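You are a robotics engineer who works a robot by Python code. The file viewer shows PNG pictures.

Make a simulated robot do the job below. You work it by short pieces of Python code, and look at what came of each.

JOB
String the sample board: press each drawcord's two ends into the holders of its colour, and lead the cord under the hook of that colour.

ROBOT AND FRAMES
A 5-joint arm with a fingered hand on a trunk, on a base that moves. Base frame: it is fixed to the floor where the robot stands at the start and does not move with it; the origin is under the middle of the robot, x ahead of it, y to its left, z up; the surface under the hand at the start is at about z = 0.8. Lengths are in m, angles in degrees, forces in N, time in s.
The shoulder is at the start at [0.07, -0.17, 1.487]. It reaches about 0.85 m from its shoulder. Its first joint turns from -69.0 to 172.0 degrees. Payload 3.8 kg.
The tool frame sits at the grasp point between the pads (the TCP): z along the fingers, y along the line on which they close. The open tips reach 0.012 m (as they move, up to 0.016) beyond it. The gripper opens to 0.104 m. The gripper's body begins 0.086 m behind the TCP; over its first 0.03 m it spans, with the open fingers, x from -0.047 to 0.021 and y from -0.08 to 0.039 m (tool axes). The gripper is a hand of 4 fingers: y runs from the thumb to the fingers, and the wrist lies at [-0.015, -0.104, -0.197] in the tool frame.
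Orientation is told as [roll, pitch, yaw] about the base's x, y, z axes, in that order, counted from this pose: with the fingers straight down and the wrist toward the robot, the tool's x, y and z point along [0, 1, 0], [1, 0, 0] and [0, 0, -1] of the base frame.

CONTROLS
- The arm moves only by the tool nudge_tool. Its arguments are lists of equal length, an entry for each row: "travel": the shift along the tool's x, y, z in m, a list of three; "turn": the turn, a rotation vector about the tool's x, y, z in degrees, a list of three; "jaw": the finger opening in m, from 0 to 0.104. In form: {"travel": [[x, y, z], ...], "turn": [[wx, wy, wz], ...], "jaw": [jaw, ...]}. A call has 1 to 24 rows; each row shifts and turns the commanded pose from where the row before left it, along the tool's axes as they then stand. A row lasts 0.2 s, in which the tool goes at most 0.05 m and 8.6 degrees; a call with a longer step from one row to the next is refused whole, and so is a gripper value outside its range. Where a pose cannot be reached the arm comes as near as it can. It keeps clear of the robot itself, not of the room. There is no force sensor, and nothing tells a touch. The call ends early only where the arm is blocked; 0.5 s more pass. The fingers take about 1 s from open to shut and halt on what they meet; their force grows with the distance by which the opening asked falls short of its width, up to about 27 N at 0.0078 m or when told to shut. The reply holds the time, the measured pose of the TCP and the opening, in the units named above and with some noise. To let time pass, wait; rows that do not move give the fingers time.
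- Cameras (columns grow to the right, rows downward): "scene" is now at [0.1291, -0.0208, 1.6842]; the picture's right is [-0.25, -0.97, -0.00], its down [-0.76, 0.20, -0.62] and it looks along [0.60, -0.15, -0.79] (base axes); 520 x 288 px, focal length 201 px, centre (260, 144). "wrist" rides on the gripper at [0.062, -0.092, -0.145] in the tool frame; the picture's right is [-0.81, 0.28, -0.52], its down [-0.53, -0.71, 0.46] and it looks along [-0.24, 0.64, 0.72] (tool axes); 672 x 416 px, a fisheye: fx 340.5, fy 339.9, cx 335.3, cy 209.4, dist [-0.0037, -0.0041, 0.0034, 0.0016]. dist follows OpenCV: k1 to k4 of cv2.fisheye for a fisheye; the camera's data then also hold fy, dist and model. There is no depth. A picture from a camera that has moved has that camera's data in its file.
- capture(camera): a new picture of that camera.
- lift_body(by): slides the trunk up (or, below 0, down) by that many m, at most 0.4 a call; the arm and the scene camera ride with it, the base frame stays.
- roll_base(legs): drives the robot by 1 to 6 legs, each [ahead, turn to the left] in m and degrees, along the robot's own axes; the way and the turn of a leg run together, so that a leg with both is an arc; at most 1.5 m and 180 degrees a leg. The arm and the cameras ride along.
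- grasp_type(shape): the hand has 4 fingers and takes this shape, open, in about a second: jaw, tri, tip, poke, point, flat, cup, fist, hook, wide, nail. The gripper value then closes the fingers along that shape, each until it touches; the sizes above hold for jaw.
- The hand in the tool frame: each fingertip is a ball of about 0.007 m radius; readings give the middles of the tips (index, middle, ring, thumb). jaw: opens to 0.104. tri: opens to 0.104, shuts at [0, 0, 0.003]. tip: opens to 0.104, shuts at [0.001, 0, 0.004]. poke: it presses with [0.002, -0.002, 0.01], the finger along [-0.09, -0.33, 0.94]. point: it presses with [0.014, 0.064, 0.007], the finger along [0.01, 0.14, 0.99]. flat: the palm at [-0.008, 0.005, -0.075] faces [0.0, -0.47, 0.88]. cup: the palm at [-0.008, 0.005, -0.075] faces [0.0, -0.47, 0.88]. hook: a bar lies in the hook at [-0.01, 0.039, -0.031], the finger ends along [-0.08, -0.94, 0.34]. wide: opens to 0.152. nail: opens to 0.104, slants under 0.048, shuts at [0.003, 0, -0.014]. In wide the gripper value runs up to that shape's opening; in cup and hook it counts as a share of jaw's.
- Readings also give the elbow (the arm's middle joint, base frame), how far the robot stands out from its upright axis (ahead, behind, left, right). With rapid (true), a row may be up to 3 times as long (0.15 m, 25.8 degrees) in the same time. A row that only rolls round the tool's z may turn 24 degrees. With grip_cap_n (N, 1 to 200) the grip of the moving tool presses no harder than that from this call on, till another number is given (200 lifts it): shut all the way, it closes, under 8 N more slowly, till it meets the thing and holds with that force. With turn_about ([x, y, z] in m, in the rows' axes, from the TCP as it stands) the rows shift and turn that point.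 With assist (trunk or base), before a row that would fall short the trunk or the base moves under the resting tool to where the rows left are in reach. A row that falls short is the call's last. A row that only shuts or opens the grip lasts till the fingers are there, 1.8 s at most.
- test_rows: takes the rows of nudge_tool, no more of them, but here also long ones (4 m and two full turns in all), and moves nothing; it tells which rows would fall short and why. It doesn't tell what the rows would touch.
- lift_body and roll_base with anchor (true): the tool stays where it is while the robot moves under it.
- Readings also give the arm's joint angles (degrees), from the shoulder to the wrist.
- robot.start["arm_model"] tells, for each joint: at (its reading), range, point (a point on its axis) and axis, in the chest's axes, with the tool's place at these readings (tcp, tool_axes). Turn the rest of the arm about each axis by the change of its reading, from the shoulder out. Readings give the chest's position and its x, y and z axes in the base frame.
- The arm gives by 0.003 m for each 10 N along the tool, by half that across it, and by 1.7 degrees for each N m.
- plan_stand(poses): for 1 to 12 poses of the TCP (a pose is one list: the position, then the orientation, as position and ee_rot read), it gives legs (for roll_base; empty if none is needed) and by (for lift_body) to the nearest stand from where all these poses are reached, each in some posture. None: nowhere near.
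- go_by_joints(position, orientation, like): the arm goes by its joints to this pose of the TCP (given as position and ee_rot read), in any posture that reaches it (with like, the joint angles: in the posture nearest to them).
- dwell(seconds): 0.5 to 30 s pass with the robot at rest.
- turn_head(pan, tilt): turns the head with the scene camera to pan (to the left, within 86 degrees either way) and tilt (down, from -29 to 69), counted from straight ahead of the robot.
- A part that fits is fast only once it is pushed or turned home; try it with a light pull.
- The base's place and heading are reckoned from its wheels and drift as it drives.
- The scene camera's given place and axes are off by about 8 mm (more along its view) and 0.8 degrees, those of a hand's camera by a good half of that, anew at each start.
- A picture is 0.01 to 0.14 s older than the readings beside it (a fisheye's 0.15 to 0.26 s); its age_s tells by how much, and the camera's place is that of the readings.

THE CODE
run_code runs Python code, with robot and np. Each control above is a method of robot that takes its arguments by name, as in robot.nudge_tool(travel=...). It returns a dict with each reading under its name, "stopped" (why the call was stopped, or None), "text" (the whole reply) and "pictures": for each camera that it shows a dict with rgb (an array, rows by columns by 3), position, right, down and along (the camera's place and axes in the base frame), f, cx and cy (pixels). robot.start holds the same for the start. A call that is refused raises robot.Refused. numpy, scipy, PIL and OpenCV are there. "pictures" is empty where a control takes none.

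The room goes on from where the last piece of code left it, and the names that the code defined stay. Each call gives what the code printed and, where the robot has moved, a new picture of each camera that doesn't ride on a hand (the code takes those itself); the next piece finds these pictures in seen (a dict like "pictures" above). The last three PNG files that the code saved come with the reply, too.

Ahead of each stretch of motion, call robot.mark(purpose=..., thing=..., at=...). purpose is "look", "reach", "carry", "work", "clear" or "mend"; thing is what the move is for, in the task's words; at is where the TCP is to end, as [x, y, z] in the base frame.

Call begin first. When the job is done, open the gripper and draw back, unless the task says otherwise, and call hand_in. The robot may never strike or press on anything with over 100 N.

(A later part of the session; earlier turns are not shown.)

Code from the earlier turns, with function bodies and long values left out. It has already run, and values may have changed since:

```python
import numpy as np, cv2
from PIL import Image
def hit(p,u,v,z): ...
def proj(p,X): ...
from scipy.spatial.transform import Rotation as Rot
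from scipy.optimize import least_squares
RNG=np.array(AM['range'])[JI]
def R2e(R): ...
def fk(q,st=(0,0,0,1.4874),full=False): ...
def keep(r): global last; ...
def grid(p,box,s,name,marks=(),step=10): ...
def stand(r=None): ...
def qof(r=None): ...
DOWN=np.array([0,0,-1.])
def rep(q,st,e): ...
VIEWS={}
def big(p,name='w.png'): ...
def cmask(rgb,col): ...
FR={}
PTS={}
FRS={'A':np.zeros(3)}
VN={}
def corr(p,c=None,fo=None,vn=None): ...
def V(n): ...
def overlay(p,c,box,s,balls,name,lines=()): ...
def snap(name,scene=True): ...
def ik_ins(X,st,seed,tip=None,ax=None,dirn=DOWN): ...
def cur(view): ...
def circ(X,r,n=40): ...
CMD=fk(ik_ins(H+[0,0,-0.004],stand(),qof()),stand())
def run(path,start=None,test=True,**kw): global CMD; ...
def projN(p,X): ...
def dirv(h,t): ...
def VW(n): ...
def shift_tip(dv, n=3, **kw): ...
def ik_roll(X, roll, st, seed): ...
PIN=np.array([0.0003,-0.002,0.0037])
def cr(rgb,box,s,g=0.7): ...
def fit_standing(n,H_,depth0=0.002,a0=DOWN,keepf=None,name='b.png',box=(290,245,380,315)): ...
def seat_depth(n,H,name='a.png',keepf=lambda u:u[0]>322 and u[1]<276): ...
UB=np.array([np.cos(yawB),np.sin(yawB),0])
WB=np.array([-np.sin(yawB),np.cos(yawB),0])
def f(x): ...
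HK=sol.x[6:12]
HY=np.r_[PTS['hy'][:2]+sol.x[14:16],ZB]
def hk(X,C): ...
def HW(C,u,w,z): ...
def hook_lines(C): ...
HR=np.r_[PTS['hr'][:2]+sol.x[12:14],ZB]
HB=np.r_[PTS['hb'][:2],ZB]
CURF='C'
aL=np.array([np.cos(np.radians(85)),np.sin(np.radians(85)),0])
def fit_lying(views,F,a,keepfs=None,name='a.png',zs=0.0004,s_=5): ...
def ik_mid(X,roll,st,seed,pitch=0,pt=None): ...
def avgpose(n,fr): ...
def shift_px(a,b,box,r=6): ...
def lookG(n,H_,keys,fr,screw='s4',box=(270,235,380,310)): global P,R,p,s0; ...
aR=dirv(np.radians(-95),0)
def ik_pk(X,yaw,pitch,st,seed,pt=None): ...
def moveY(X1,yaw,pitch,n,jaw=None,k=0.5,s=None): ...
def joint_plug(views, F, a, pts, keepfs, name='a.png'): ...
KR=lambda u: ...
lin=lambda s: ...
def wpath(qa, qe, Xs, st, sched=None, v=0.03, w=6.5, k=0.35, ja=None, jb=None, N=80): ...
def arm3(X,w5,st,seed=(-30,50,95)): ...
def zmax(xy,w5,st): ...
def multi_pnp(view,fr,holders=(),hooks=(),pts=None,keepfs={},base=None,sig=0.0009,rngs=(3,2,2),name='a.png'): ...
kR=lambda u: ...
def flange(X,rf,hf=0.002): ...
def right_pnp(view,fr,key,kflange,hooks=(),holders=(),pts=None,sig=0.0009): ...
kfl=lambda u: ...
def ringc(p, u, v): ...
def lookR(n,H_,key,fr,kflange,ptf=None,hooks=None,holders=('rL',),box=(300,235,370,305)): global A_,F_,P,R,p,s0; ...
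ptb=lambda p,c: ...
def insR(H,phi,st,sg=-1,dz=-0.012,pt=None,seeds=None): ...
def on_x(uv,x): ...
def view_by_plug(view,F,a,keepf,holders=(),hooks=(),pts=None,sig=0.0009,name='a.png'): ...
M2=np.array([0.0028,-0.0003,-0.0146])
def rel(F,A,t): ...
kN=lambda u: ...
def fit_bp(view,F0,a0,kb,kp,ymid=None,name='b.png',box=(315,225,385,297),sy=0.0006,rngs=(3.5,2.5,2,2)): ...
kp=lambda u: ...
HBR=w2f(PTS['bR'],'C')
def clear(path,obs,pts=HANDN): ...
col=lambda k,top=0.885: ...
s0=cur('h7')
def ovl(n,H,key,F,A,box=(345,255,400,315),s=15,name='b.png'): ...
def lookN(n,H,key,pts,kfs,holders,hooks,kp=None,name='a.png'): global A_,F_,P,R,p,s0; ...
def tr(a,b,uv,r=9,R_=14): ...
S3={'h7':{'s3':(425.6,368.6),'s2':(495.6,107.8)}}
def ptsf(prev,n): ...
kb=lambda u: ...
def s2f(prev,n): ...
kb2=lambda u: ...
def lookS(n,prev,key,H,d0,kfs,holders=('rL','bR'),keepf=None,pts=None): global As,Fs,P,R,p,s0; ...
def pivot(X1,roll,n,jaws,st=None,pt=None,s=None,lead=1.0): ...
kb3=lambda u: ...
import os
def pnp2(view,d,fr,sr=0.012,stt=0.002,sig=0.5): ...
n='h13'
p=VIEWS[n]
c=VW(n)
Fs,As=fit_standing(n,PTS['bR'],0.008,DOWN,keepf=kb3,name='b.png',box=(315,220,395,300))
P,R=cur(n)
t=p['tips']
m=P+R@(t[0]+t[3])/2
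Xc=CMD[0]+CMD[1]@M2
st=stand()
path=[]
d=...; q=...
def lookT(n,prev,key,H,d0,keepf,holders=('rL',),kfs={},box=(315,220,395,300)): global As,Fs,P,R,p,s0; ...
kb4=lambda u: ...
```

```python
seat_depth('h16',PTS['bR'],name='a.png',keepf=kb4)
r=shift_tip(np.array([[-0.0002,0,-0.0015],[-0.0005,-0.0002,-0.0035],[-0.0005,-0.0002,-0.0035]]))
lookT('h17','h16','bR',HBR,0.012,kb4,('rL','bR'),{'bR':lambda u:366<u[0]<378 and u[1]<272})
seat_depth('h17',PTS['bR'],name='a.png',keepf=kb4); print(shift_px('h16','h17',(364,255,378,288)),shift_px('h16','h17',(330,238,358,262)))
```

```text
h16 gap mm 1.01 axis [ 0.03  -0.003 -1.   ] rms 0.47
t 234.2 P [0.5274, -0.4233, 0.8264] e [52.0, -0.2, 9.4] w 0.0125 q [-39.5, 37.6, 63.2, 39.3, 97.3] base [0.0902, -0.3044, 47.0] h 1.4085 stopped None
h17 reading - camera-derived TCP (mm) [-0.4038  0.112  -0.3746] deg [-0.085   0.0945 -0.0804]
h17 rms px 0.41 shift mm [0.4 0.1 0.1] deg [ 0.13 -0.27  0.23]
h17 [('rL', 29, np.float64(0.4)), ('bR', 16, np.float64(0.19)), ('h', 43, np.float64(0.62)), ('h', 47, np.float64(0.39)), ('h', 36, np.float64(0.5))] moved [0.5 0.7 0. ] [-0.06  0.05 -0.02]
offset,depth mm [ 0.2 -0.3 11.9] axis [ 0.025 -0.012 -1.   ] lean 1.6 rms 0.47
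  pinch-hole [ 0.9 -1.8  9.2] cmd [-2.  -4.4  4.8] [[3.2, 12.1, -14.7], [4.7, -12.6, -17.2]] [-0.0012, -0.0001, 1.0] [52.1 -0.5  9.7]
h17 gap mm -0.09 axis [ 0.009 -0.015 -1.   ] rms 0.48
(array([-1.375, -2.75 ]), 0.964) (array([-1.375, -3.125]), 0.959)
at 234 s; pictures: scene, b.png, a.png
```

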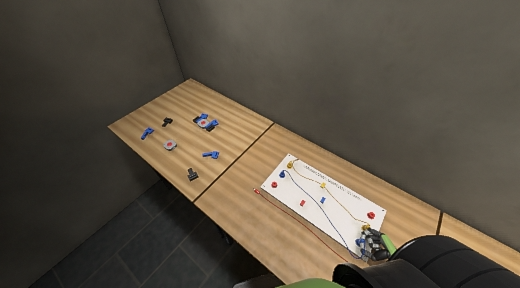

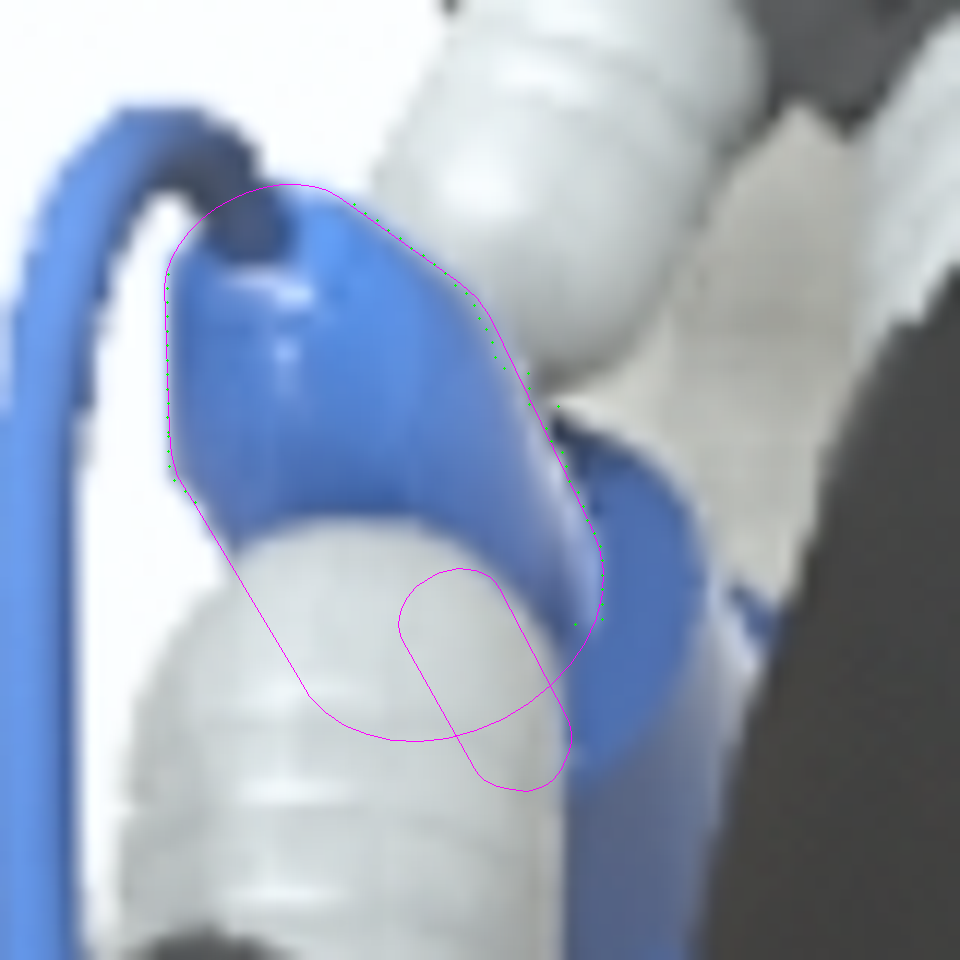

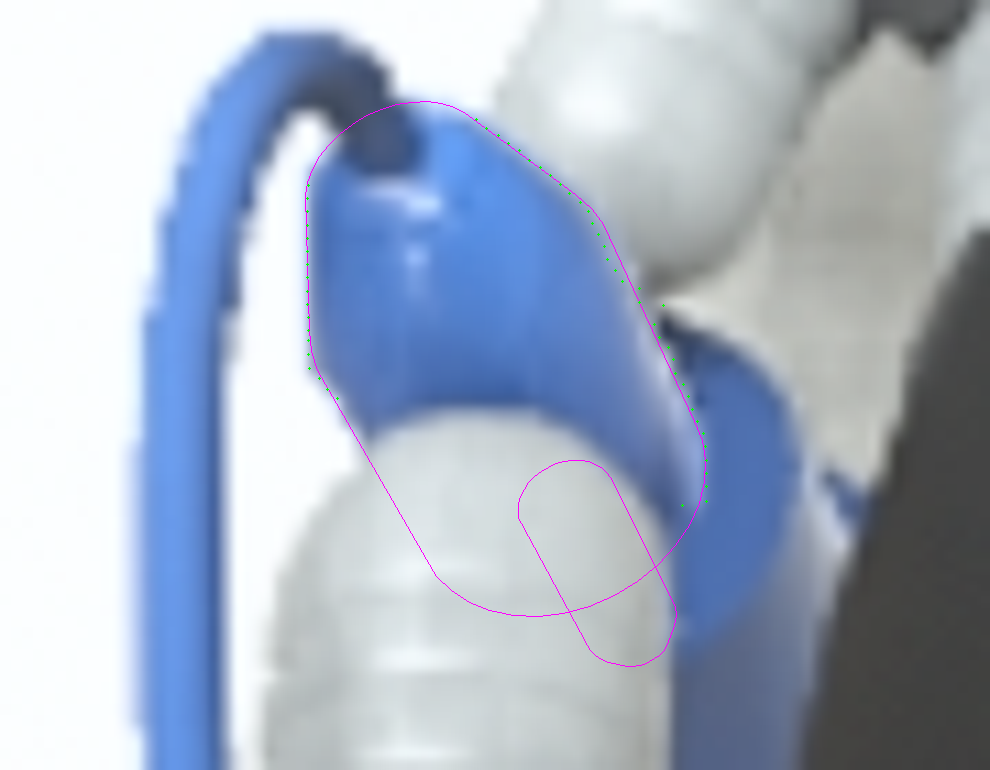

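```python
r=shift_tip(np.array([[0.0004,0.0003,0.003],[0.0008,0.0006,0.006],[0.0009,0.0007,0.0072]]),grip_cap_n=10)
lookT('h18','h17','bR',HBR,0.012,kb4,('rL','bR'),{'bR':lambda u:366<u[0]<378 and u[1]<272})
seat_depth('h18',PTS['bR'],name='a.png',keepf=kb4); print(shift_px('h17','h18',(364,255,378,288)),shift_px('h17','h18',(330,238,358,262)))
```

```text
t 235.0 P [0.5271, -0.4247, 0.8282] e [52.0, 0.1, 10.1] w 0.0096 q [-40.3, 38.1, 64.1, 39.1, 97.5] base [0.0902, -0.3044, 47.0] h 1.408 stopped None
h18 reading - camera-derived TCP (mm) [-0.8044  0.8701 -1.8763] deg [ 0.0163  0.2048 -0.0454]
h18 rms px 0.37 shift mm [ 0.5  0.6 -0.5] deg [-0.01  0.12  0.08]
h18 [('rL', 29, np.float64(0.54)), ('bR', 13, np.float64(0.32)), ('h', 44, np.float64(0.33)), ('h', 42, np.float64(0.3)), ('h', 45, np.float64(0.77))] moved [ 0.2  0.  -0.4] [-0.02 -0.   -0.01]
offset,depth mm [ 0.2 -0.4 10.3] axis [ 0.06   0.016 -0.998] lean 3.6 rms 0.36
  pinch-hole [ 0.8 -2.2  9.9] cmd [-1.1 -3.7 12. ] [[2.6, 11.9, -13.3], [4.5, -11.5, -15.5]] [0.0005, -0.0005, 1.0] [51.9  0.  10.2]
h18 gap mm 0.81 axis [ 0.015 -0.008 -1.   ] rms 0.4
(array([-1.25 ,  0.625]), 0.943) (array([-2.   ,  0.625]), 0.946)
at 235 s; pictures: scene, b.png, a.png
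```

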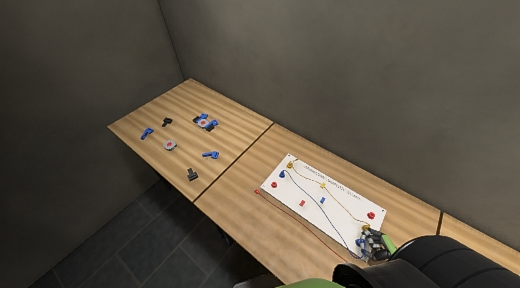

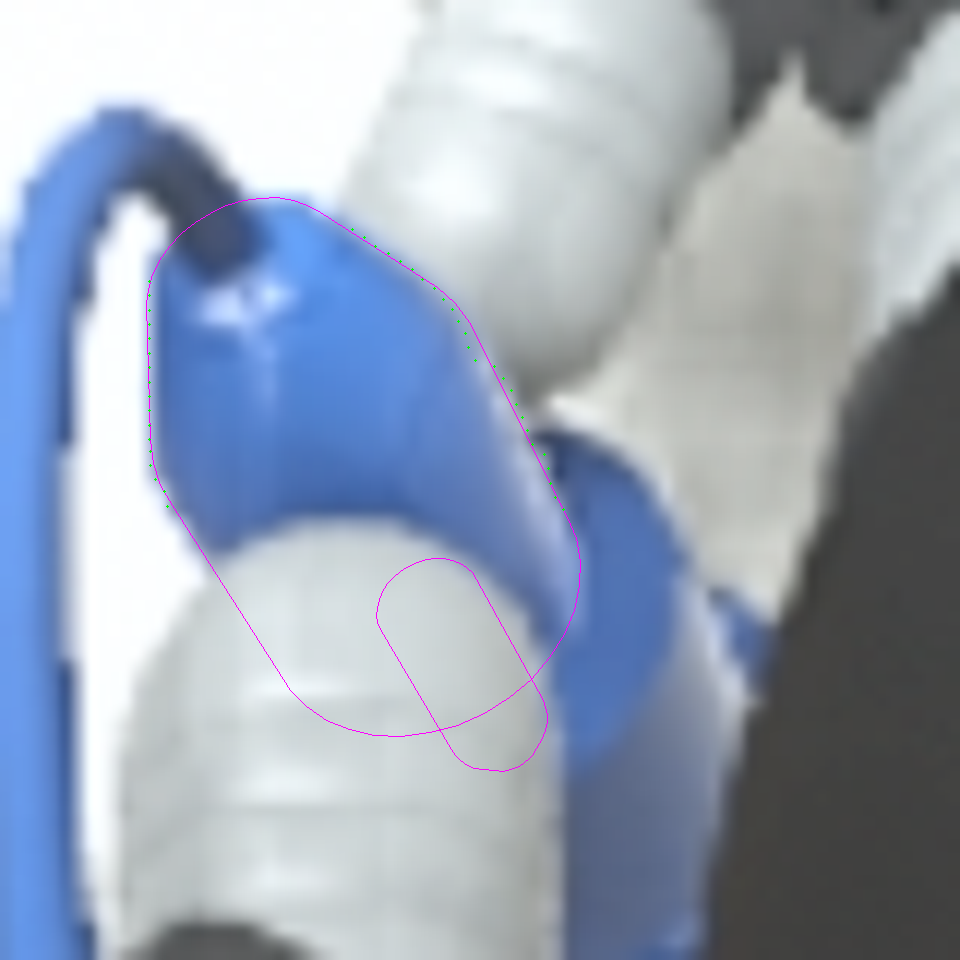

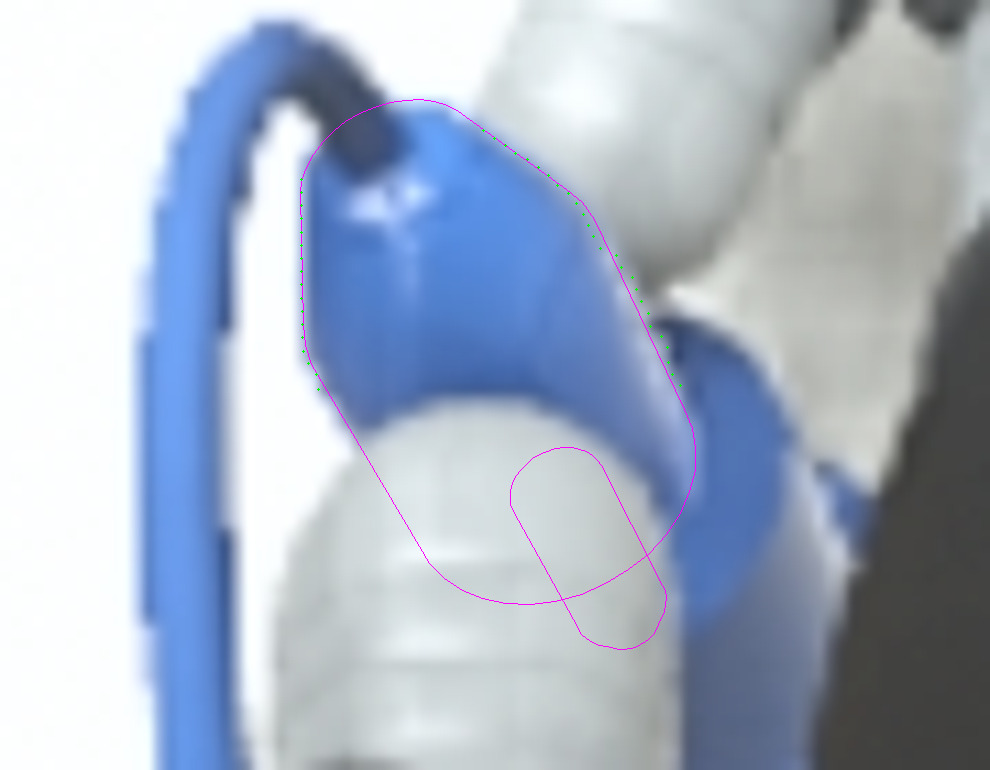

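```python
print(PIN,UB,WB,HB,HK)
for n in VIEWS:
    v=VIEWS[n]
    if 'P' in v and v['P'][2]<0.85 and np.linalg.norm(v['P'][:2]-HY[:2])<0.06: print(n,v['P'].round(3),R2e(v['R']).round(),v['st'],hk(v['P']+v['R']@PIN,HY).round())
st=stand()
for h in (1.409,1.33,1.26):
  for w_ in (24,-24):
    for ro in (-33,-22,0,22):
        s_=st[:3]+(h,); out={}
        for sd in ((-40,35,102,-21,8),(-20,20,110,-40,-30),(-30,35,60,40,90),(0,10,100,-46,-66)):
            q,c_=ik_roll(HW(HB,-10,w_,7.4),ro,s_,np.array(sd,float))
            if c_<1e-8: out[tuple(np.round(q/5))]=q
        for q in out.values(): print(h,w_,ro,rep(q,s_,0))
```

```text
[ 0.0003 -0.002   0.0037] [ 0.9966 -0.0819  0.    ] [0.0819 0.9966 0.    ] [ 0.605  -0.2548  0.8142] [0.0232 0.0132 0.0032 0.0163 0.0066 0.0128]
e2 [ 0.641 -0.202  0.835] [-33.   0.  64.] (0.0875, -0.3038, np.float64(37.16440124902393), 1.2604) [-30.  23.  18.]
e3 [ 0.674 -0.205  0.827] [-33.   0.  61.] (0.0871, -0.3039, np.float64(37.16440124902393), 1.2605) [ 3. 23. 10.]
1.409 24 -33 q[-18  18  95 -30 -23] e[-33   0  72] elbow[ 0.29 -0.49  1.09] wrist z 1.00 
1.409 24 -22 q[-15  19  95 -41  -6] e[-22   0  57] elbow[ 0.3  -0.48  1.09] wrist z 1.01 
1.409 24 0 q[-14  21  95 -49  36] e[ 0  0 22] elbow[ 0.32 -0.48  1.09] wrist z 1.02 
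1.409 24 22 q[-19  24  93 -36  68] e[22  0  1] elbow[ 0.31 -0.51  1.11] wrist z 1.00 
1.409 -24 -33 q[-25  24  96 -26 -17] e[-33   0  72] elbow[ 0.29 -0.54  1.12] wrist z 1.00 
1.409 -24 -22 q[-22  24  98 -38   1] e[-22   0  55] elbow[ 0.3  -0.53  1.11] wrist z 1.01 
1.409 -24 0 q[-20  26  98 -47  44] e[ 0  0 19] elbow[ 0.32 -0.53  1.11] wrist z 1.02 
1.409 -24 22 q[-25  29  95 -32  75] e[22  0  1] elbow[ 0.32 -0.55  1.13] wrist z 1.00 
1.33 24 -33 q[-21  24 112 -46 -17] e[-33   0  70] elbow[ 0.3  -0.52  1.03] wrist z 1.00 
1.33 24 -22 q[-17  23 112 -57   1] e[-22   0  54] elbow[ 0.32 -0.51  1.02] wrist z 1.01 
1.33 24 0 q[-15  26 111 -67  44] e[ 0  0 16] elbow[ 0.33 -0.5   1.03] wrist z 1.02 
1.33 24 22 q[-22  30 111 -52  78] e[22  0 -2] elbow[ 0.33 -0.55  1.05] wrist z 1.00 
1.33 -24 -33 q[-29  33 114 -40  -8] e[-33   0  71] elbow[ 0.32 -0.58  1.07] wrist z 1.00 
1.33 -24 -22 q[-24  31 115 -54  11] e[-22   0  51] elbow[ 0.33 -0.56  1.05] wrist z 1.01 
1.33 -24 0 q[-22  32 114 -66  56] e[ 0  0 11] elbow[ 0.34 -0.55  1.05] wrist z 1.02 
1.33 -24 22 q[-31  39 112 -47  88] e[22  0 -2] elbow[ 0.34 -0.59  1.09] wrist z 1.00 
1.26 24 -33 q[-20  28 125 -61 -10] e[-33   0  66] elbow[ 0.33 -0.53  0.97] wrist z 1.00 
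1.26 24 -22 q[-14  27 124 -74   7] e[-22   0  48] elbow[ 0.34 -0.51  0.96] wrist z 1.01 
1.26 24 0 q[-12  29 123 -85  51] e[0 0 8] elbow[ 0.36 -0.5   0.96] wrist z 1.02 
1.26 24 22 q[-22  35 125 -70  87] e[22  0 -9] elbow[ 0.35 -0.56  0.99] wrist z 1.00 
1.26 -24 -33 q[-31  42 127 -53   4] e[-33   0  68] elbow[ 0.36 -0.6   1.03] wrist z 1.00 
1.26 -24 -22 q[-22  36 127 -73  21] e[-22   0  43] elbow[ 0.36 -0.56  1.  ] wrist z 1.01 
1.26 -24 0 q[-18  36 126 -88  67] e[ 0  0 -2] elbow[ 0.37 -0.54  0.99] wrist z 1.02 
1.26 -24 22 q[-32  48 127 -65 102] e[ 22   0 -11] elbow[ 0.38 -0.61  1.05] wrist z 1.00
at 235 s; pictures: none, as the robot has not moved
```

```python
big(VIEWS['e3'],'a.png'); print(VIEWS['e3']['tips'],VIEWS['e3']['w']); big(VIEWS['h18'],'w.png')
Image.fromarray(cr(VIEWS['h18s']['rgb'],(250,145,410,275),7)).save('b.png')
```

```text
[[ 0.0013  0.0012  0.0034]
 [-0.0095 -0.0033 -0.0539]
 [-0.0256 -0.0059 -0.063 ]
 [-0.0043 -0.0085  0.0034]] 0.0
at 235 s; pictures: a.png, w.png, b.png
```

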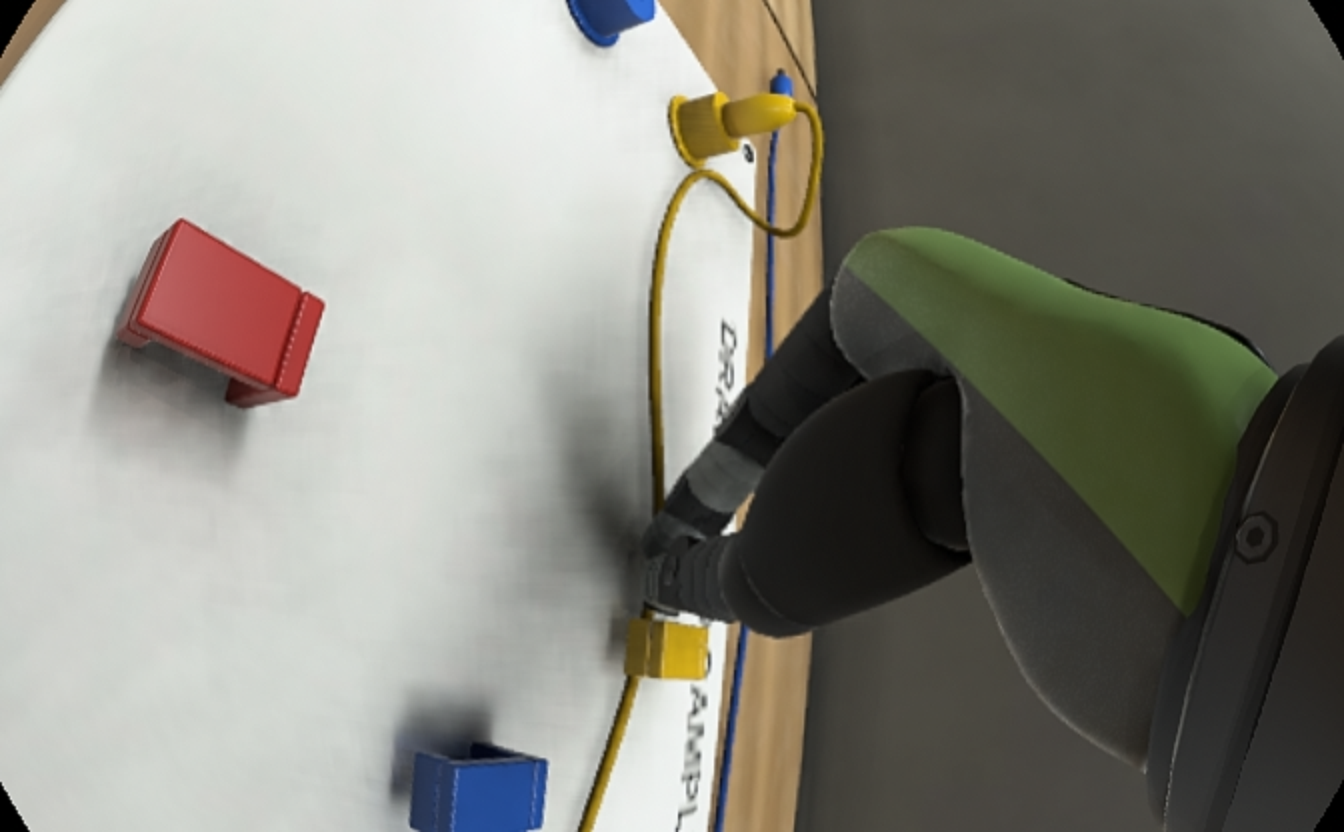

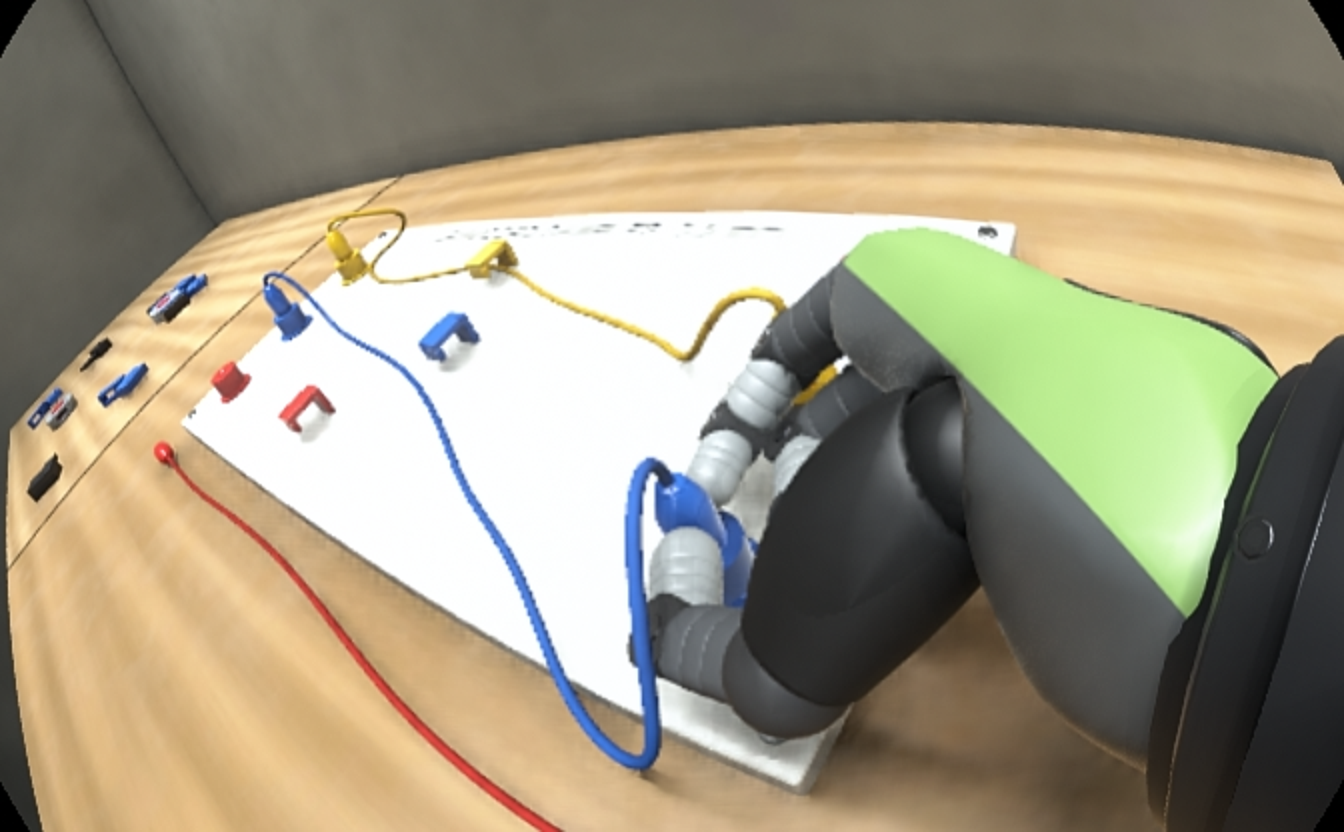

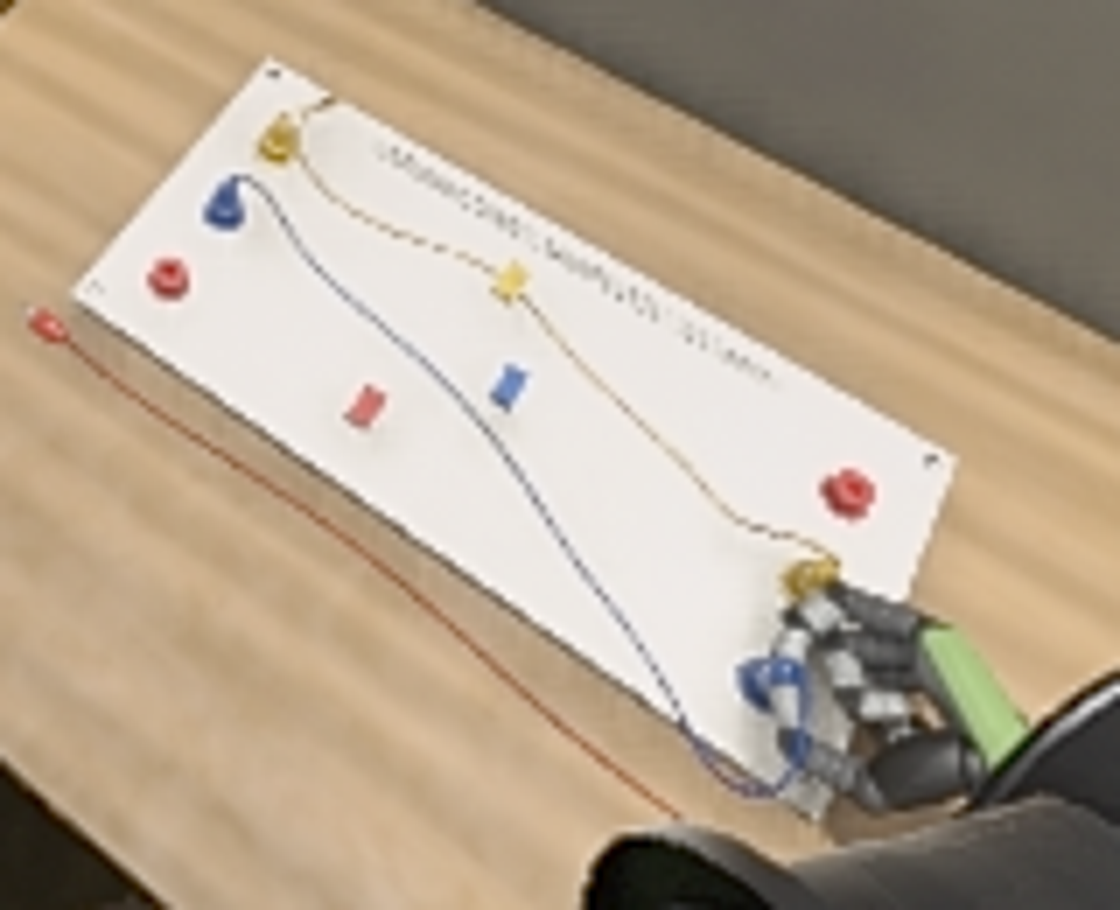

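```python
def tri_curve(ca,A,cb,B,zr=(0.80,0.90)):
    B=np.array(B,float); d=np.r_[0,np.cumsum(np.linalg.norm(np.diff(B,axis=0),axis=1))]; S=np.linspace(0,d[-1],400); Bd=np.c_[np.interp(S,d,B[:,0]),np.interp(S,d,B[:,1])]
    out=[]
    for u,v in A:
        zs=np.arange(*zr,0.0005); X=np.array([hit(ca,u,v,z) for z in zs]); U=projN(cb,X); D=np.linalg.norm(U[:,None]-Bd[None],axis=2).min(1)
        mins=[i for i in range(1,len(D)-1) if D[i]<=D[i-1] and D[i]<D[i+1] and D[i]<1.5]
        out.append([X[i] for i in mins]); print((u,v),[(X[i].round(3).tolist(),hk(X[i],HB).round().tolist()) for i in mins])
    return out
s=VIEWS['h18s']; print({k:(np.round(s[k],3) if k!='rgb' else 0) for k in ('position','right','down','along','f')})
T=lambda x,y:(250+x/7-0.5,145+y/7-0.5)
obs={'s1':T(273,73),'s2':T(931,460),'s4':T(96,288),'rL':T(169,275),'rR':T(851,490)}
def scene_pnp(s,obs):
    X=np.array([PTS[k] for k in obs]); U=np.array(list(obs.values()))
    def cam(x):
        D=Rot.from_rotvec(x[:3]).as_matrix(); c=dict(s); c['position']=np.array(s['position'])+x[3:]
        for k in ('right','down','along'): c[k]=D@np.array(s[k])
        return c
    r=least_squares(lambda x:np.r_[((np.array([proj(cam(x),Y) for Y in X])-U)/0.3).ravel(),x[:3]/0.014,x[3:]/0.008],np.zeros(6),x_scale=1e-3); print('scene rms',np.std(r.fun[:-6])*0.3); return cam(r.x)
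cs=scene_pnp(s,obs)
Bs=[T(*x) for x in [(240,177),(270,200),(310,260),(360,308),(420,357),(470,405),(510,460),(560,535),(620,615),(660,678),(685,725),(715,772),(750,795),(780,788),(800,760),(805,715),(795,675),(775,668)]]
Aw=[(x/2-.25,y/2-.25) for x,y in [(300,290),(330,325),(370,348),(405,372),(430,408),(452,460),(480,512),(520,578),(548,650),(580,715),(615,753),(645,760),(651,700),(640,620),(634,540),(640,480),(655,465)]]
def projN2(c,X): return np.array([proj(c,x) for x in X])
_p=projN; projN=lambda c,X:(_p(c,X) if c.get('model')=='fisheye' else projN2(c,X))
o=tri_curve(VW('h18'),Aw,cs,Bs)
```

```text
{'position': array([ 0.192, -0.224,  1.606]), 'right': array([ 0.538, -0.843, -0.001]), 'down': array([-0.664, -0.423, -0.617]), 'along': array([ 0.52 ,  0.332, -0.787]), 'f': np.float64(200.9)}
scene rms 0.23445556992487027
(149.75, 144.75) [([0.641, -0.057, 0.834], [19.0, 200.0, 20.0]), ([0.627, -0.089, 0.843], [9.0, 167.0, 29.0])]
(164.75, 162.25) [([0.615, -0.126, 0.823], [-0.0, 130.0, 9.0]), ([0.611, -0.137, 0.827], [-4.0, 118.0, 13.0]), ([0.606, -0.148, 0.831], [-8.0, 107.0, 17.0]), ([0.583, -0.203, 0.851], [-26.0, 50.0, 37.0])]
(184.75, 173.75) [([0.619, -0.147, 0.801], [5.0, 109.0, -13.0]), ([0.618, -0.15, 0.803], [4.0, 105.0, -11.0]), ([0.616, -0.155, 0.805], [3.0, 101.0, -9.0]), ([0.614, -0.158, 0.806], [1.0, 97.0, -8.0]), ([0.612, -0.162, 0.808], [-0.0, 93.0, -6.0]), ([0.61, -0.167, 0.81], [-2.0, 88.0, -4.0]), ([0.608, -0.171, 0.812], [-4.0, 83.0, -2.0]), ([0.606, -0.176, 0.814], [-5.0, 79.0, 0.0]), ([0.603, -0.181, 0.817], [-8.0, 73.0, 3.0]), ([0.601, -0.186, 0.819], [-9.0, 68.0, 5.0]), ([0.599, -0.192, 0.821], [-11.0, 63.0, 7.0]), ([0.596, -0.197, 0.824], [-13.0, 57.0, 10.0]), ([0.594, -0.203, 0.826], [-16.0, 51.0, 12.0]), ([0.59, -0.211, 0.83], [-18.0, 43.0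, 16.0]), ([0.587, -0.216, 0.832], [-21.0, 37.0, 18.0]), ([0.584, -0.223, 0.835], [-23.0, 30.0, 21.0]), ([0.581, -0.23, 0.838], [-26.0, 23.0, 24.0])]
(202.25, 185.75) [([0.603, -0.201, 0.8], [-6.0, 53.0, -14.0]), ([0.588, -0.232, 0.817], [-19.0, 21.0, 3.0]), ([0.585, -0.239, 0.82], [-21.0, 14.0, 6.0]), ([0.582, -0.246, 0.824], [-24.0, 7.0, 10.0]), ([0.58, -0.249, 0.825], [-25.0, 4.0, 11.0])]
(214.75, 203.75) [([0.567, -0.276, 0.819], [-36.0, -24.0, 5.0]), ([0.566, -0.277, 0.82], [-37.0, -26.0, 6.0])]
(225.75, 229.75) [([0.543, -0.312, 0.819], [-57.0, -62.0, 5.0]), ([0.543, -0.314, 0.82], [-57.0, -64.0, 6.0])]
(239.75, 255.75) [([0.525, -0.345, 0.821], [-72.0, -96.0, 7.0]), ([0.525, -0.346, 0.822], [-73.0, -97.0, 8.0]), ([0.524, -0.347, 0.823], [-73.0, -98.0, 9.0]), ([0.487, -0.431, 0.896], [-103.0, -185.0, 82.0])]
(259.75, 288.75) [([0.509, -0.373, 0.818], [-86.0, -126.0, 4.0]), ([0.508, -0.374, 0.819], [-86.0, -127.0, 5.0]), ([0.483, -0.436, 0.885], [-106.0, -190.0, 71.0])]
(273.75, 324.75) [([0.491, -0.397, 0.819], [-102.0, -151.0, 5.0]), ([0.477, -0.439, 0.873], [-112.0, -194.0, 59.0])]
(289.75, 357.25) [([0.479, -0.415, 0.817], [-113.0, -170.0, 3.0]), ([0.472, -0.44, 0.857], [-118.0, -196.0, 43.0])]
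(307.25, 376.25) [([0.473, -0.429, 0.818], [-117.0, -184.0, 4.0]), ([0.473, -0.43, 0.819], [-117.0, -185.0, 5.0]), ([0.473, -0.431, 0.821], [-117.0, -186.0, 7.0]), ([0.473, -0.431, 0.822], [-117.0, -187.0, 8.0]), ([0.472, -0.432, 0.823], [-118.0, -187.0, 9.0]), ([0.472, -0.433, 0.826], [-118.0, -189.0, 12.0]), ([0.471, -0.438, 0.834], [-119.0, -194.0, 20.0]), ([0.471, -0.439, 0.835], [-119.0, -194.0, 21.0])]
(322.25, 379.75) [([0.476, -0.432, 0.809], [-114.0, -188.0, -5.0]), ([0.476, -0.433, 0.81], [-114.0, -188.0, -4.0]), ([0.475, -0.434, 0.812], [-115.0, -189.0, -2.0]), ([0.475, -0.435, 0.813], [-115.0, -190.0, -1.0]), ([0.475, -0.435, 0.815], [-115.0, -191.0, 1.0]), ([0.475, -0.436, 0.816], [-115.0, -191.0, 2.0]), ([0.475, -0.437, 0.817], [-115.0, -192.0, 3.0]), ([0.474, -0.437, 0.819], [-115.0, -193.0, 5.0]), ([0.474, -0.438, 0.82], [-115.0, -193.0, 6.0]), ([0.474, -0.44, 0.824], [-116.0, -195.0, 10.0])]
(325.25, 349.75) [([0.482, -0.445, 0.845], [-107.0, -200.0, 31.0])]
(319.75, 309.75) [([0.493, -0.443, 0.859], [-97.0, -197.0, 45.0])]
(316.75, 269.75) [([0.505, -0.438, 0.867], [-85.0, -191.0, 53.0])]
(319.75, 239.75) [([0.523, -0.427, 0.861], [-68.0, -179.0, 47.0]), ([0.522, -0.428, 0.862], [-68.0, -179.0, 48.0]), ([0.521, -0.429, 0.863], [-69.0, -180.0, 49.0]), ([0.52, -0.431, 0.865], [-71.0, -182.0, 51.0])]
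(327.25, 232.25) [([0.525, -0.431, 0.864], [-65.0, -182.0, 50.0]), ([0.524, -0.432, 0.865], [-66.0, -183.0, 51.0])]
at 235 s; pictures: none, as the robot has not moved
```

```python
st=stand(); qa=qof(); P0,R0=fk(qa,st); Xp=P0+R0@M2
qe,c_=ik_roll(HW(HB,-58,-31,72),-33,st,np.array([-25,24,96,-26,-17.])); print(rep(qe,st,c_))
q=qa; pre=[]
for d,j in (([0,0,0],0.018),([0.0005,-0.008,0.001],0.02),([0.002,-0.022,0.004],0.02)):
    q=ik_mid(Xp+d,52,st,q,pt=M2); pre.append((*fk(q,st),j))
P1=pre[-1][0]; Pe=fk(qe,st)[0]
path,qs=wpath(q,qe,[P1+[0.004,-0.014,0.018],P1+[0.012,-0.008,0.062],np.array([0.555,-0.375,0.918])],st,sched=[q[3:]+(qe[3:]-q[3:])*f for f in (0.03,0.2,0.6)],v=0.03,w=6.8,ja=0.02,jb=0.02)
cordR=np.array([[0.528,-0.431,0.853],[0.52,-0.431,0.865],[0.505,-0.438,0.867],[0.493,-0.443,0.859],[0.482,-0.445,0.845],[0.474,-0.44,0.824]])
cl=clear(pre+path,[col('yR'),cordR])
for (P_,R_,j),c_ in zip(pre+path,cl): print((P_+R_@M2).round(3),R2e(R_).round(),c_.round(3))
```

```text
q[-35  29 116 -34 -15] e[-33   0  78] elbow[ 0.28 -0.59  1.15] wrist z 1.06 
rows 23 worst mm 4.7 q min [-66.  29.  60. -34. -15.] max [-35.  91. 116.  44.  98.]
[ 0.528 -0.435  0.84 ] [52.  0. 10.] [0.829 0.027 0.014]
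[ 0.529 -0.443  0.841] [52.  0. 10.] [0.83  0.029 0.02 ]
[ 0.53  -0.457  0.844] [52.  0. 11.] [0.833 0.036 0.029]
[ 0.533 -0.466  0.853] [49. -1. 14.] [0.846 0.039 0.035]
[ 0.535 -0.47   0.863] [46. -1. 18.] [0.858 0.039 0.04 ]
[ 0.537 -0.471  0.872] [43. -2. 23.] [0.87  0.036 0.043]
[ 0.538 -0.47   0.88 ] [39. -3. 28.] [0.878 0.034 0.045]
[ 0.539 -0.469  0.888] [35. -3. 33.] [0.886 0.033 0.048]
[ 0.54  -0.466  0.895] [31. -3. 39.] [0.893 0.035 0.05 ]
[ 0.541 -0.463  0.901] [28. -2. 45.] [0.9   0.038 0.052]
[ 0.543 -0.459  0.907] [24. -2. 51.] [0.906 0.042 0.055]
[ 0.544 -0.454  0.912] [20. -0. 57.] [0.911 0.045 0.057]
[ 0.544 -0.449  0.917] [17.  1. 64.] [0.916 0.049 0.059]
[ 0.545 -0.443  0.92 ] [14.  3. 71.] [0.919 0.053 0.061]
[ 0.547 -0.433  0.922] [10.  3. 77.] [0.92  0.056 0.063]
[ 0.548 -0.422  0.923] [ 5.  3. 83.] [0.922 0.057 0.064]
[ 0.549 -0.411  0.925] [ 1.  4. 89.] [0.924 0.059 0.067]
[ 0.549 -0.4    0.928] [-3.  6. 94.] [0.926 0.063 0.073]
[ 0.549 -0.391  0.931] [ -7.   7. 100.] [0.929 0.069 0.079]
[ 0.549 -0.38   0.932] [-12.   5.  98.] [0.93  0.075 0.084]
[ 0.548 -0.367  0.931] [-17.   2.  94.] [0.93  0.08  0.089]
[ 0.547 -0.353  0.929] [-22.  -0.  91.] [0.928 0.086 0.091]
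[ 0.546 -0.336  0.925] [-26.  -2.  87.] [0.924 0.095 0.094]
[ 0.543 -0.317  0.919] [-29.  -3.  83.] [0.918 0.109 0.101]
[ 0.538 -0.296  0.91 ] [-32.  -2.  80.] [0.909 0.127 0.113]
[ 0.533 -0.278  0.9  ] [-33.  -0.  78.] [0.9   0.143 0.126]
at 235 s; pictures: none, as the robot has not moved
```

```python
prev=None
for n,v in VIEWS.items():
    if 'P' in v and 'st' in v:
        key=(tuple(np.round(v['P'],1)),tuple(np.round(R2e(v['R'])/15)),tuple(np.round(v['st'],1)))
        if key!=prev: print(n,v['P'].round(3),R2e(v['R']).round(),np.round(v['st'],3),round(v['w'],3))
        prev=key
print(RNG)
```

```text
a0 [ 0.712 -0.492  0.984] [ 13. -11. -20.] [ 0.09  -0.302 18.85   1.487] 0.067
a1 [ 0.768 -0.079  0.993] [33. -1. -1.] [ 0.09  -0.304 18.844  1.227] 0.034
a2 [ 0.767 -0.078  0.917] [33. -1. -1.] [ 0.088 -0.304 18.844  1.153] 0.034
a3 [ 0.855 -0.042  0.833] [35. -0. -6.] [ 0.088 -0.303 18.844  1.097] 0.026
a4 [ 0.857 -0.041  0.815] [35. -2. -5.] [ 0.081 -0.304 18.948  1.096] 0.021
a5 [ 0.856 -0.039  0.817] [35. -2. -5.] [ 0.085 -0.303 19.105  1.095] 0.025
a7 [ 0.86  -0.043  0.825] [35. -2. -6.] [ 0.081 -0.304 19.196  1.096] 0.025
a8 [ 0.851 -0.031  0.824] [ 45.  -2. -10.] [ 0.088 -0.304 19.136  1.096] 0.025
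a11 [ 0.842 -0.044  0.833] [42. -2. -9.] [ 0.088 -0.304 19.136  1.096] 0.007
a12 [ 0.721 -0.263  0.904] [-46.   0.  65.] [ 0.088 -0.303 19.142  1.251] 0.006
b1 [ 0.678 -0.069  0.905] [-46.   0.  84.] [ 0.088 -0.304 37.226  1.251] 0.006
b3 [ 0.68  -0.06   0.854] [-50.  -8.  82.] [ 0.088 -0.304 37.164  1.251] 0.006
b4 [ 0.679 -0.06   0.851] [-45.  -6.  80.] [ 0.088 -0.303 37.164  1.251] 0.0
c0 [ 0.796 -0.533  0.926] [-42.  -3.   2.] [ 0.088 -0.303 37.164  1.251] 0.024
c1 [ 0.795 -0.534  0.847] [-42.  -3.   2.] [ 0.088 -0.303 37.164  1.172] 0.024
c4 [ 0.69  -0.568  0.863] [-49. -12.   4.] [ 0.089 -0.303 37.164  1.172] 0.007
c5 [ 0.69  -0.566  1.072] [-49. -12.   4.] [ 0.089 -0.304 37.164  1.378] 0.009
c6 [ 0.591 -0.437  0.929] [51. -1. 19.] [ 0.088 -0.305 37.164  1.378] 0.008
c7 [ 0.596 -0.441  0.858] [50. -0.  1.] [ 0.089 -0.305 37.164  1.377] 0.008
c9 [ 0.594 -0.442  0.847] [51. -0. -2.] [ 0.088 -0.304 37.156  1.379] 0.007
c13 [ 0.593 -0.471  0.895] [54.  5.  7.] [ 0.088 -0.303 37.164  1.381] 0.032
d0 [ 0.811 -0.168  0.971] [-47.  -0.  68.] [ 0.089 -0.303 37.164  1.377] 0.026
d1 [ 0.81  -0.168  0.852] [-47.  -0.  68.] [ 0.089 -0.304 37.164  1.26 ] 0.026
d2 [ 0.826 -0.169  0.812] [-48.   0.  68.] [ 0.089 -0.304 37.164  1.26 ] 0.026
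d3 [ 0.692 -0.323  0.858] [  5.   0. -23.] [ 0.089 -0.304 37.164  1.26 ] 0.01
d4 [ 0.665 -0.311  0.84 ] [  2.  -0. -11.] [ 0.089 -0.304 37.164  1.26 ] 0.008
d5 [ 0.669 -0.303  0.827] [  8.   0. -15.] [ 0.089 -0.304 37.164  1.26 ] 0.008
d6 [ 0.668 -0.31   0.84 ] [ 42.   0. -22.] [ 0.089 -0.304 37.164  1.26 ] 0.03
d11 [ 0.669 -0.306  0.826] [ 38.  -0. -23.] [ 0.089 -0.304 37.164  1.261] 0.026
d13 [ 0.692 -0.17   1.152] [-29. -19.  50.] [ 0.089 -0.304 37.164  1.26 ] 0.011
d14 [ 0.68  -0.059  0.895] [-52.  -4.  85.] [ 0.089 -0.304 37.164  1.26 ] 0.01
d15 [ 0.679 -0.061  0.859] [-53.  -1.  86.] [ 0.089 -0.304 37.164  1.26 ] 0.01
d18 [ 0.677 -0.061  0.849] [-53.  -1.  86.] [ 0.089 -0.304 37.164  1.26 ] 0.004
d21 [ 0.69  -0.063  0.851] [-35.  -1.  76.] [ 0.09  -0.304 37.164  1.26 ] 0.024
d23 [ 0.692 -0.06   0.85 ] [-28.   8.  76.] [ 0.089 -0.304 37.164  1.26 ] 0.014
d24 [ 0.684 -0.062  0.853] [-51.  -1.  85.] [ 0.089 -0.304 37.164  1.26 ] 0.014
d25 [ 0.684 -0.061  0.849] [-51.  -1.  85.] [ 0.089 -0.304 37.164  1.26 ] 0.014
e1 [ 0.631 -0.219  0.861] [-42.  -1.  70.] [ 0.087 -0.304 37.164  1.26 ] 0.032
e2 [ 0.641 -0.202  0.835] [-33.   0.  64.] [ 0.088 -0.304 37.164  1.26 ] 0.0
e3 [ 0.674 -0.205  0.827] [-33.   0.  61.] [ 0.087 -0.304 37.164  1.26 ] 0.0
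e4 [ 0.65  -0.169  0.921] [-29.  -2.  61.] [ 0.088 -0.304 37.164  1.26 ] 0.029
f0 [ 0.617 -0.077  0.921] [-29.  -2.  70.] [ 0.088 -0.304 46.961  1.26 ] 0.029
f1 [0.807 0.053 0.846] [37.  0. -6.] [ 0.088 -0.304 46.953  1.26 ] 0.029
f6 [ 0.619 -0.055  0.883] [-53.   1.  92.] [ 0.09  -0.304 46.953  1.259] 0.011
f9 [ 0.618 -0.056  0.85 ] [-53.  -1.  91.] [ 0.089 -0.304 46.961  1.259] 0.011
f14 [ 0.623 -0.055  0.844] [-53.  -0.  91.] [ 0.089 -0.304 46.945  1.26 ] 0.01
g0 [ 0.59  -0.061  0.88 ] [-53.  -2.  92.] [ 0.088 -0.304 46.961  1.26 ] 0.028
g1 [ 0.756 -0.481  0.847] [-41.   0.  -5.] [ 0.088 -0.304 46.953  1.26 ] 0.029
g5 [ 0.751 -0.491  1.028] [-41.   4.  -5.] [ 0.088 -0.304 46.953  1.478] 0.008
g6 [ 0.531 -0.435  0.887] [49.  0.  9.] [ 0.087 -0.304 46.953  1.478] 0.01
g7 [ 0.531 -0.439  0.858] [49. -0.  4.] [ 0.087 -0.304 46.953  1.478] 0.01
h0 [ 0.516 -0.358  0.862] [-17.   0.  63.] [ 0.088 -0.305 46.953  1.409] 0.099
h2 [ 0.534 -0.367  0.814] [-21.   0.  64.] [ 0.088 -0.305 46.953  1.409] 0.021
h7 [ 0.528 -0.419  0.85 ] [69.  0.  7.] [ 0.088 -0.305 46.953  1.409] 0.01
h13 [ 0.527 -0.421  0.833] [52. -0. 11.] [ 0.09  -0.304 46.953  1.409] 0.022
[[ -66.  170.]
 [ -23.  147.]
 [   2.  144.]
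 [-115.  115.]
 [-172.  172.]]
at 235 s; pictures: none, as the robot has not moved
```

```python
RLp=np.array([0.497,-0.002,0.8082]); RRp=np.array([0.440,-0.559,0.8082])
for nm,X in (('L',RLp),('R',RRp)):
    cand=[]
    for n,v in VIEWS.items():
        if 'P' not in v: continue
        c=VW(n) if n in FR else V(n); d=X-c['position']
        if d@c['along']<=0: continue
        u=proj(c,X)
        if 8<u[0]<664 and 8<u[1]<408:
            m=cmask(v['rgb'][max(0,int(u[1])-12):int(u[1])+12,max(0,int(u[0])-12):int(u[0])+12],'red').sum() 
            cand.append((round(np.linalg.norm(d),3),n,u.round().astype(int).tolist(),int(m)))
    print(nm,sorted([c for c in cand if c[3]>10])[:14])
```

```text
Traceback (most recent call last):
  File "code232", line 10, in <module>
    m=cmask(v['rgb'][max(0,int(u[1])-12):int(u[1])+12,max(0,int(u[0])-12):int(u[0])+12],'red').sum()
      ^^^^^^^^^^^^^^^^^^^^^^^^^^^^^^^^^^^^^^^^^^^^^^^^^^^^^^^^^^^^^^^^^^^^^^^^^^^^^^^^^^^^^^^^^^^^
AttributeError: 'NoneType' object has no attribute 'sum'
at 235 s; pictures: none, as the robot has not moved
```

```python
def redm(rgb): a=rgb.astype(int); return (a[...,0]>1.9*a[...,1])&(a[...,0]>70)
best={}
for nm,X in (('L',RLp),('R',RRp)):
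    cand=[]
    for n,v in VIEWS.items():
        if 'P' not in v: continue
        c=VW(n) if n in FR else V(n); d=X-c['position']
        if d@c['along']<=0: continue
        u=proj(c,X)
        if 8<u[0]<664 and 8<u[1]<408:
            m=redm(v['rgb'][max(0,int(u[1])-12):int(u[1])+12,max(0,int(u[0])-12):int(u[0])+12]).sum() 
            cand.append((round(float(np.linalg.norm(d)),3),n,u.round().astype(int).tolist(),int(m)))
    best[nm]=sorted([c for c in cand if c[3]>10]); print(nm,best[nm][:24])
```

```text
L [(0.192, 'g0', [226, 53], 435), (0.233, 'f0', [93, 106], 435), (0.528, 'c11', [16, 317], 111), (0.529, 'c12', [18, 313], 111), (0.529, 'h17', [80, 228], 90), (0.53, 'c10', [22, 316], 108), (0.531, 'h13', [89, 233], 93), (0.531, 'h14', [87, 226], 77), (0.531, 'h16', [84, 227], 95), (0.531, 'h18', [82, 226], 89), (0.533, 'c9', [25, 312], 102), (0.533, 'h15', [88, 226], 94), (0.535, 'c8', [28, 310], 106), (0.538, 'g8', [60, 255], 104), (0.538, 'g9', [60, 255], 104), (0.539, 'c7', [34, 307], 105), (0.54, 'g7', [63, 253], 100), (0.545, 'h12', [124, 303], 75), (0.546, 'h11', [127, 306], 83), (0.551, 'h10', [133, 304], 76), (0.553, 'h8', [138, 303], 78), (0.553, 'h9', [135, 304], 80), (0.554, 'g6', [90, 246], 94), (0.554, 'h7', [144, 300], 77)]
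R [(0.321, 'w2', [111, 293], 305)]
at 235 s; pictures: none, as the robot has not moved
```

```python
ZP=0.8082
print(FR.get('w2'),FR.get('g0'),FR.get('f0'),FRS)
ims=[]
for n,(u,v) in (('g0',(226,53)),('f0',(93,106)),('w2',(111,293))):
    grid(VIEWS[n],(u-35,v-35,u+35,v+35),6,'t.png'); ims.append(np.array(Image.open('t.png')))
Image.fromarray(np.hstack(ims)).save('b.png'); os.remove('t.png')
aL=dirv(np.radians(85),0); FL,aL=fit_lying(['g0','f0'],RLp+aL*0.0105,aL,name='a.png')
aR=dirv(np.radians(-95),0); FRr,aR=fit_lying(['w2'],RRp+aR*0.0105,aR,name='w.png',s_=10)
```

```text
A None C {'A': array([0., 0., 0.]), 'B': array([-0.0004,  0.0007, -0.0006]), 'C': array([-0.0002,  0.0012, -0.0006])}
Traceback (most recent call last):
  File "code234", line 7, in <module>
    aL=dirv(np.radians(85),0); FL,aL=fit_lying(['g0','f0'],RLp+aL*0.0105,aL,name='a.png')
                                     ~~~~~~~~~^^^^^^^^^^^^^^^^^^^^^^^^^^^^^^^^^^^^^^^^^^^
  File "code151", line 8, in fit_lying
    obs=[(n,edge_pts(VIEWS[n],VW(n),body(x[:3],dirv(x[3],0)),rng,keepf=keepfs.get(n))) for n in views]
                              ~~^^^
  File "code53", line 47, in VW
    def VW(n): return corr(VIEWS[n],None,FRS[FR[n]],VN.get(n))
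                                             ~~^^^
KeyError: 'g0'
at 235 s; pictures: b.png
```

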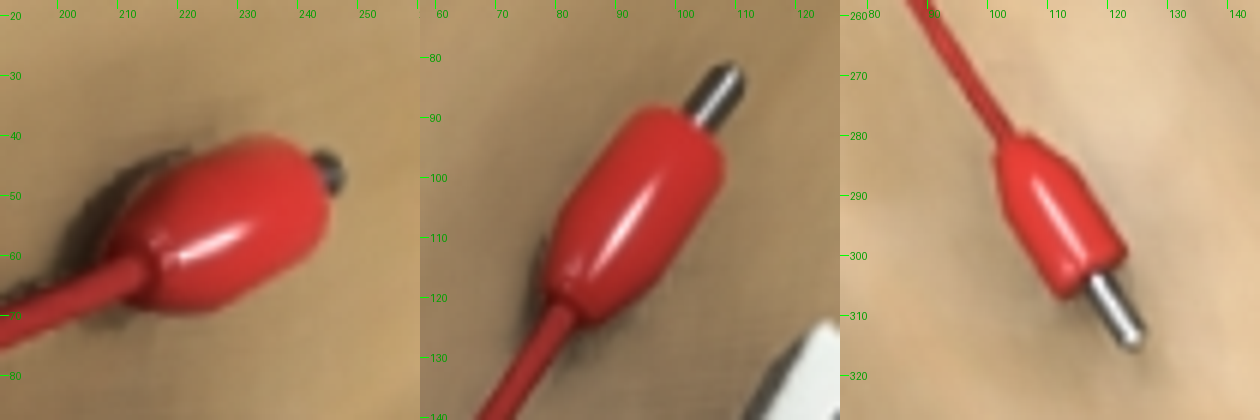

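```python
FR['g0']='C'
aL=dirv(np.radians(85),0); FL,aL=fit_lying(['f0'],RLp+aL*0.0105,aL,name='a.png',s_=10)
aR=dirv(np.radians(-95),0); FRr,aR=fit_lying(['w2'],RRp+aR*0.0105,aR,name='b.png',s_=10)
for n,uv1,uv2 in (('f0',(108.5,82),(81,122)),('w2',(124.5,314.5),(103.5,281))):
    A1,A2=hit(VW(n),*uv1,ZP),hit(VW(n),*uv2,ZP); print(A1,A2,np.degrees(np.arctan2(*(A1-A2)[[1,0]])))
```

```text
front [0.498  0.0078 0.8082] heading 84.3 rms [np.float64(0.29)]
front [ 0.4389 -0.5697  0.8082] heading -95.3 rms [np.float64(0.44)]
[0.4981 0.0196 0.8082] [ 0.4951 -0.016   0.8082] 85.02893878566522
[ 0.4373 -0.5808  0.8082] [ 0.441  -0.5458  0.8082] -96.02549667647733
at 235 s; pictures: a.png, b.png
```

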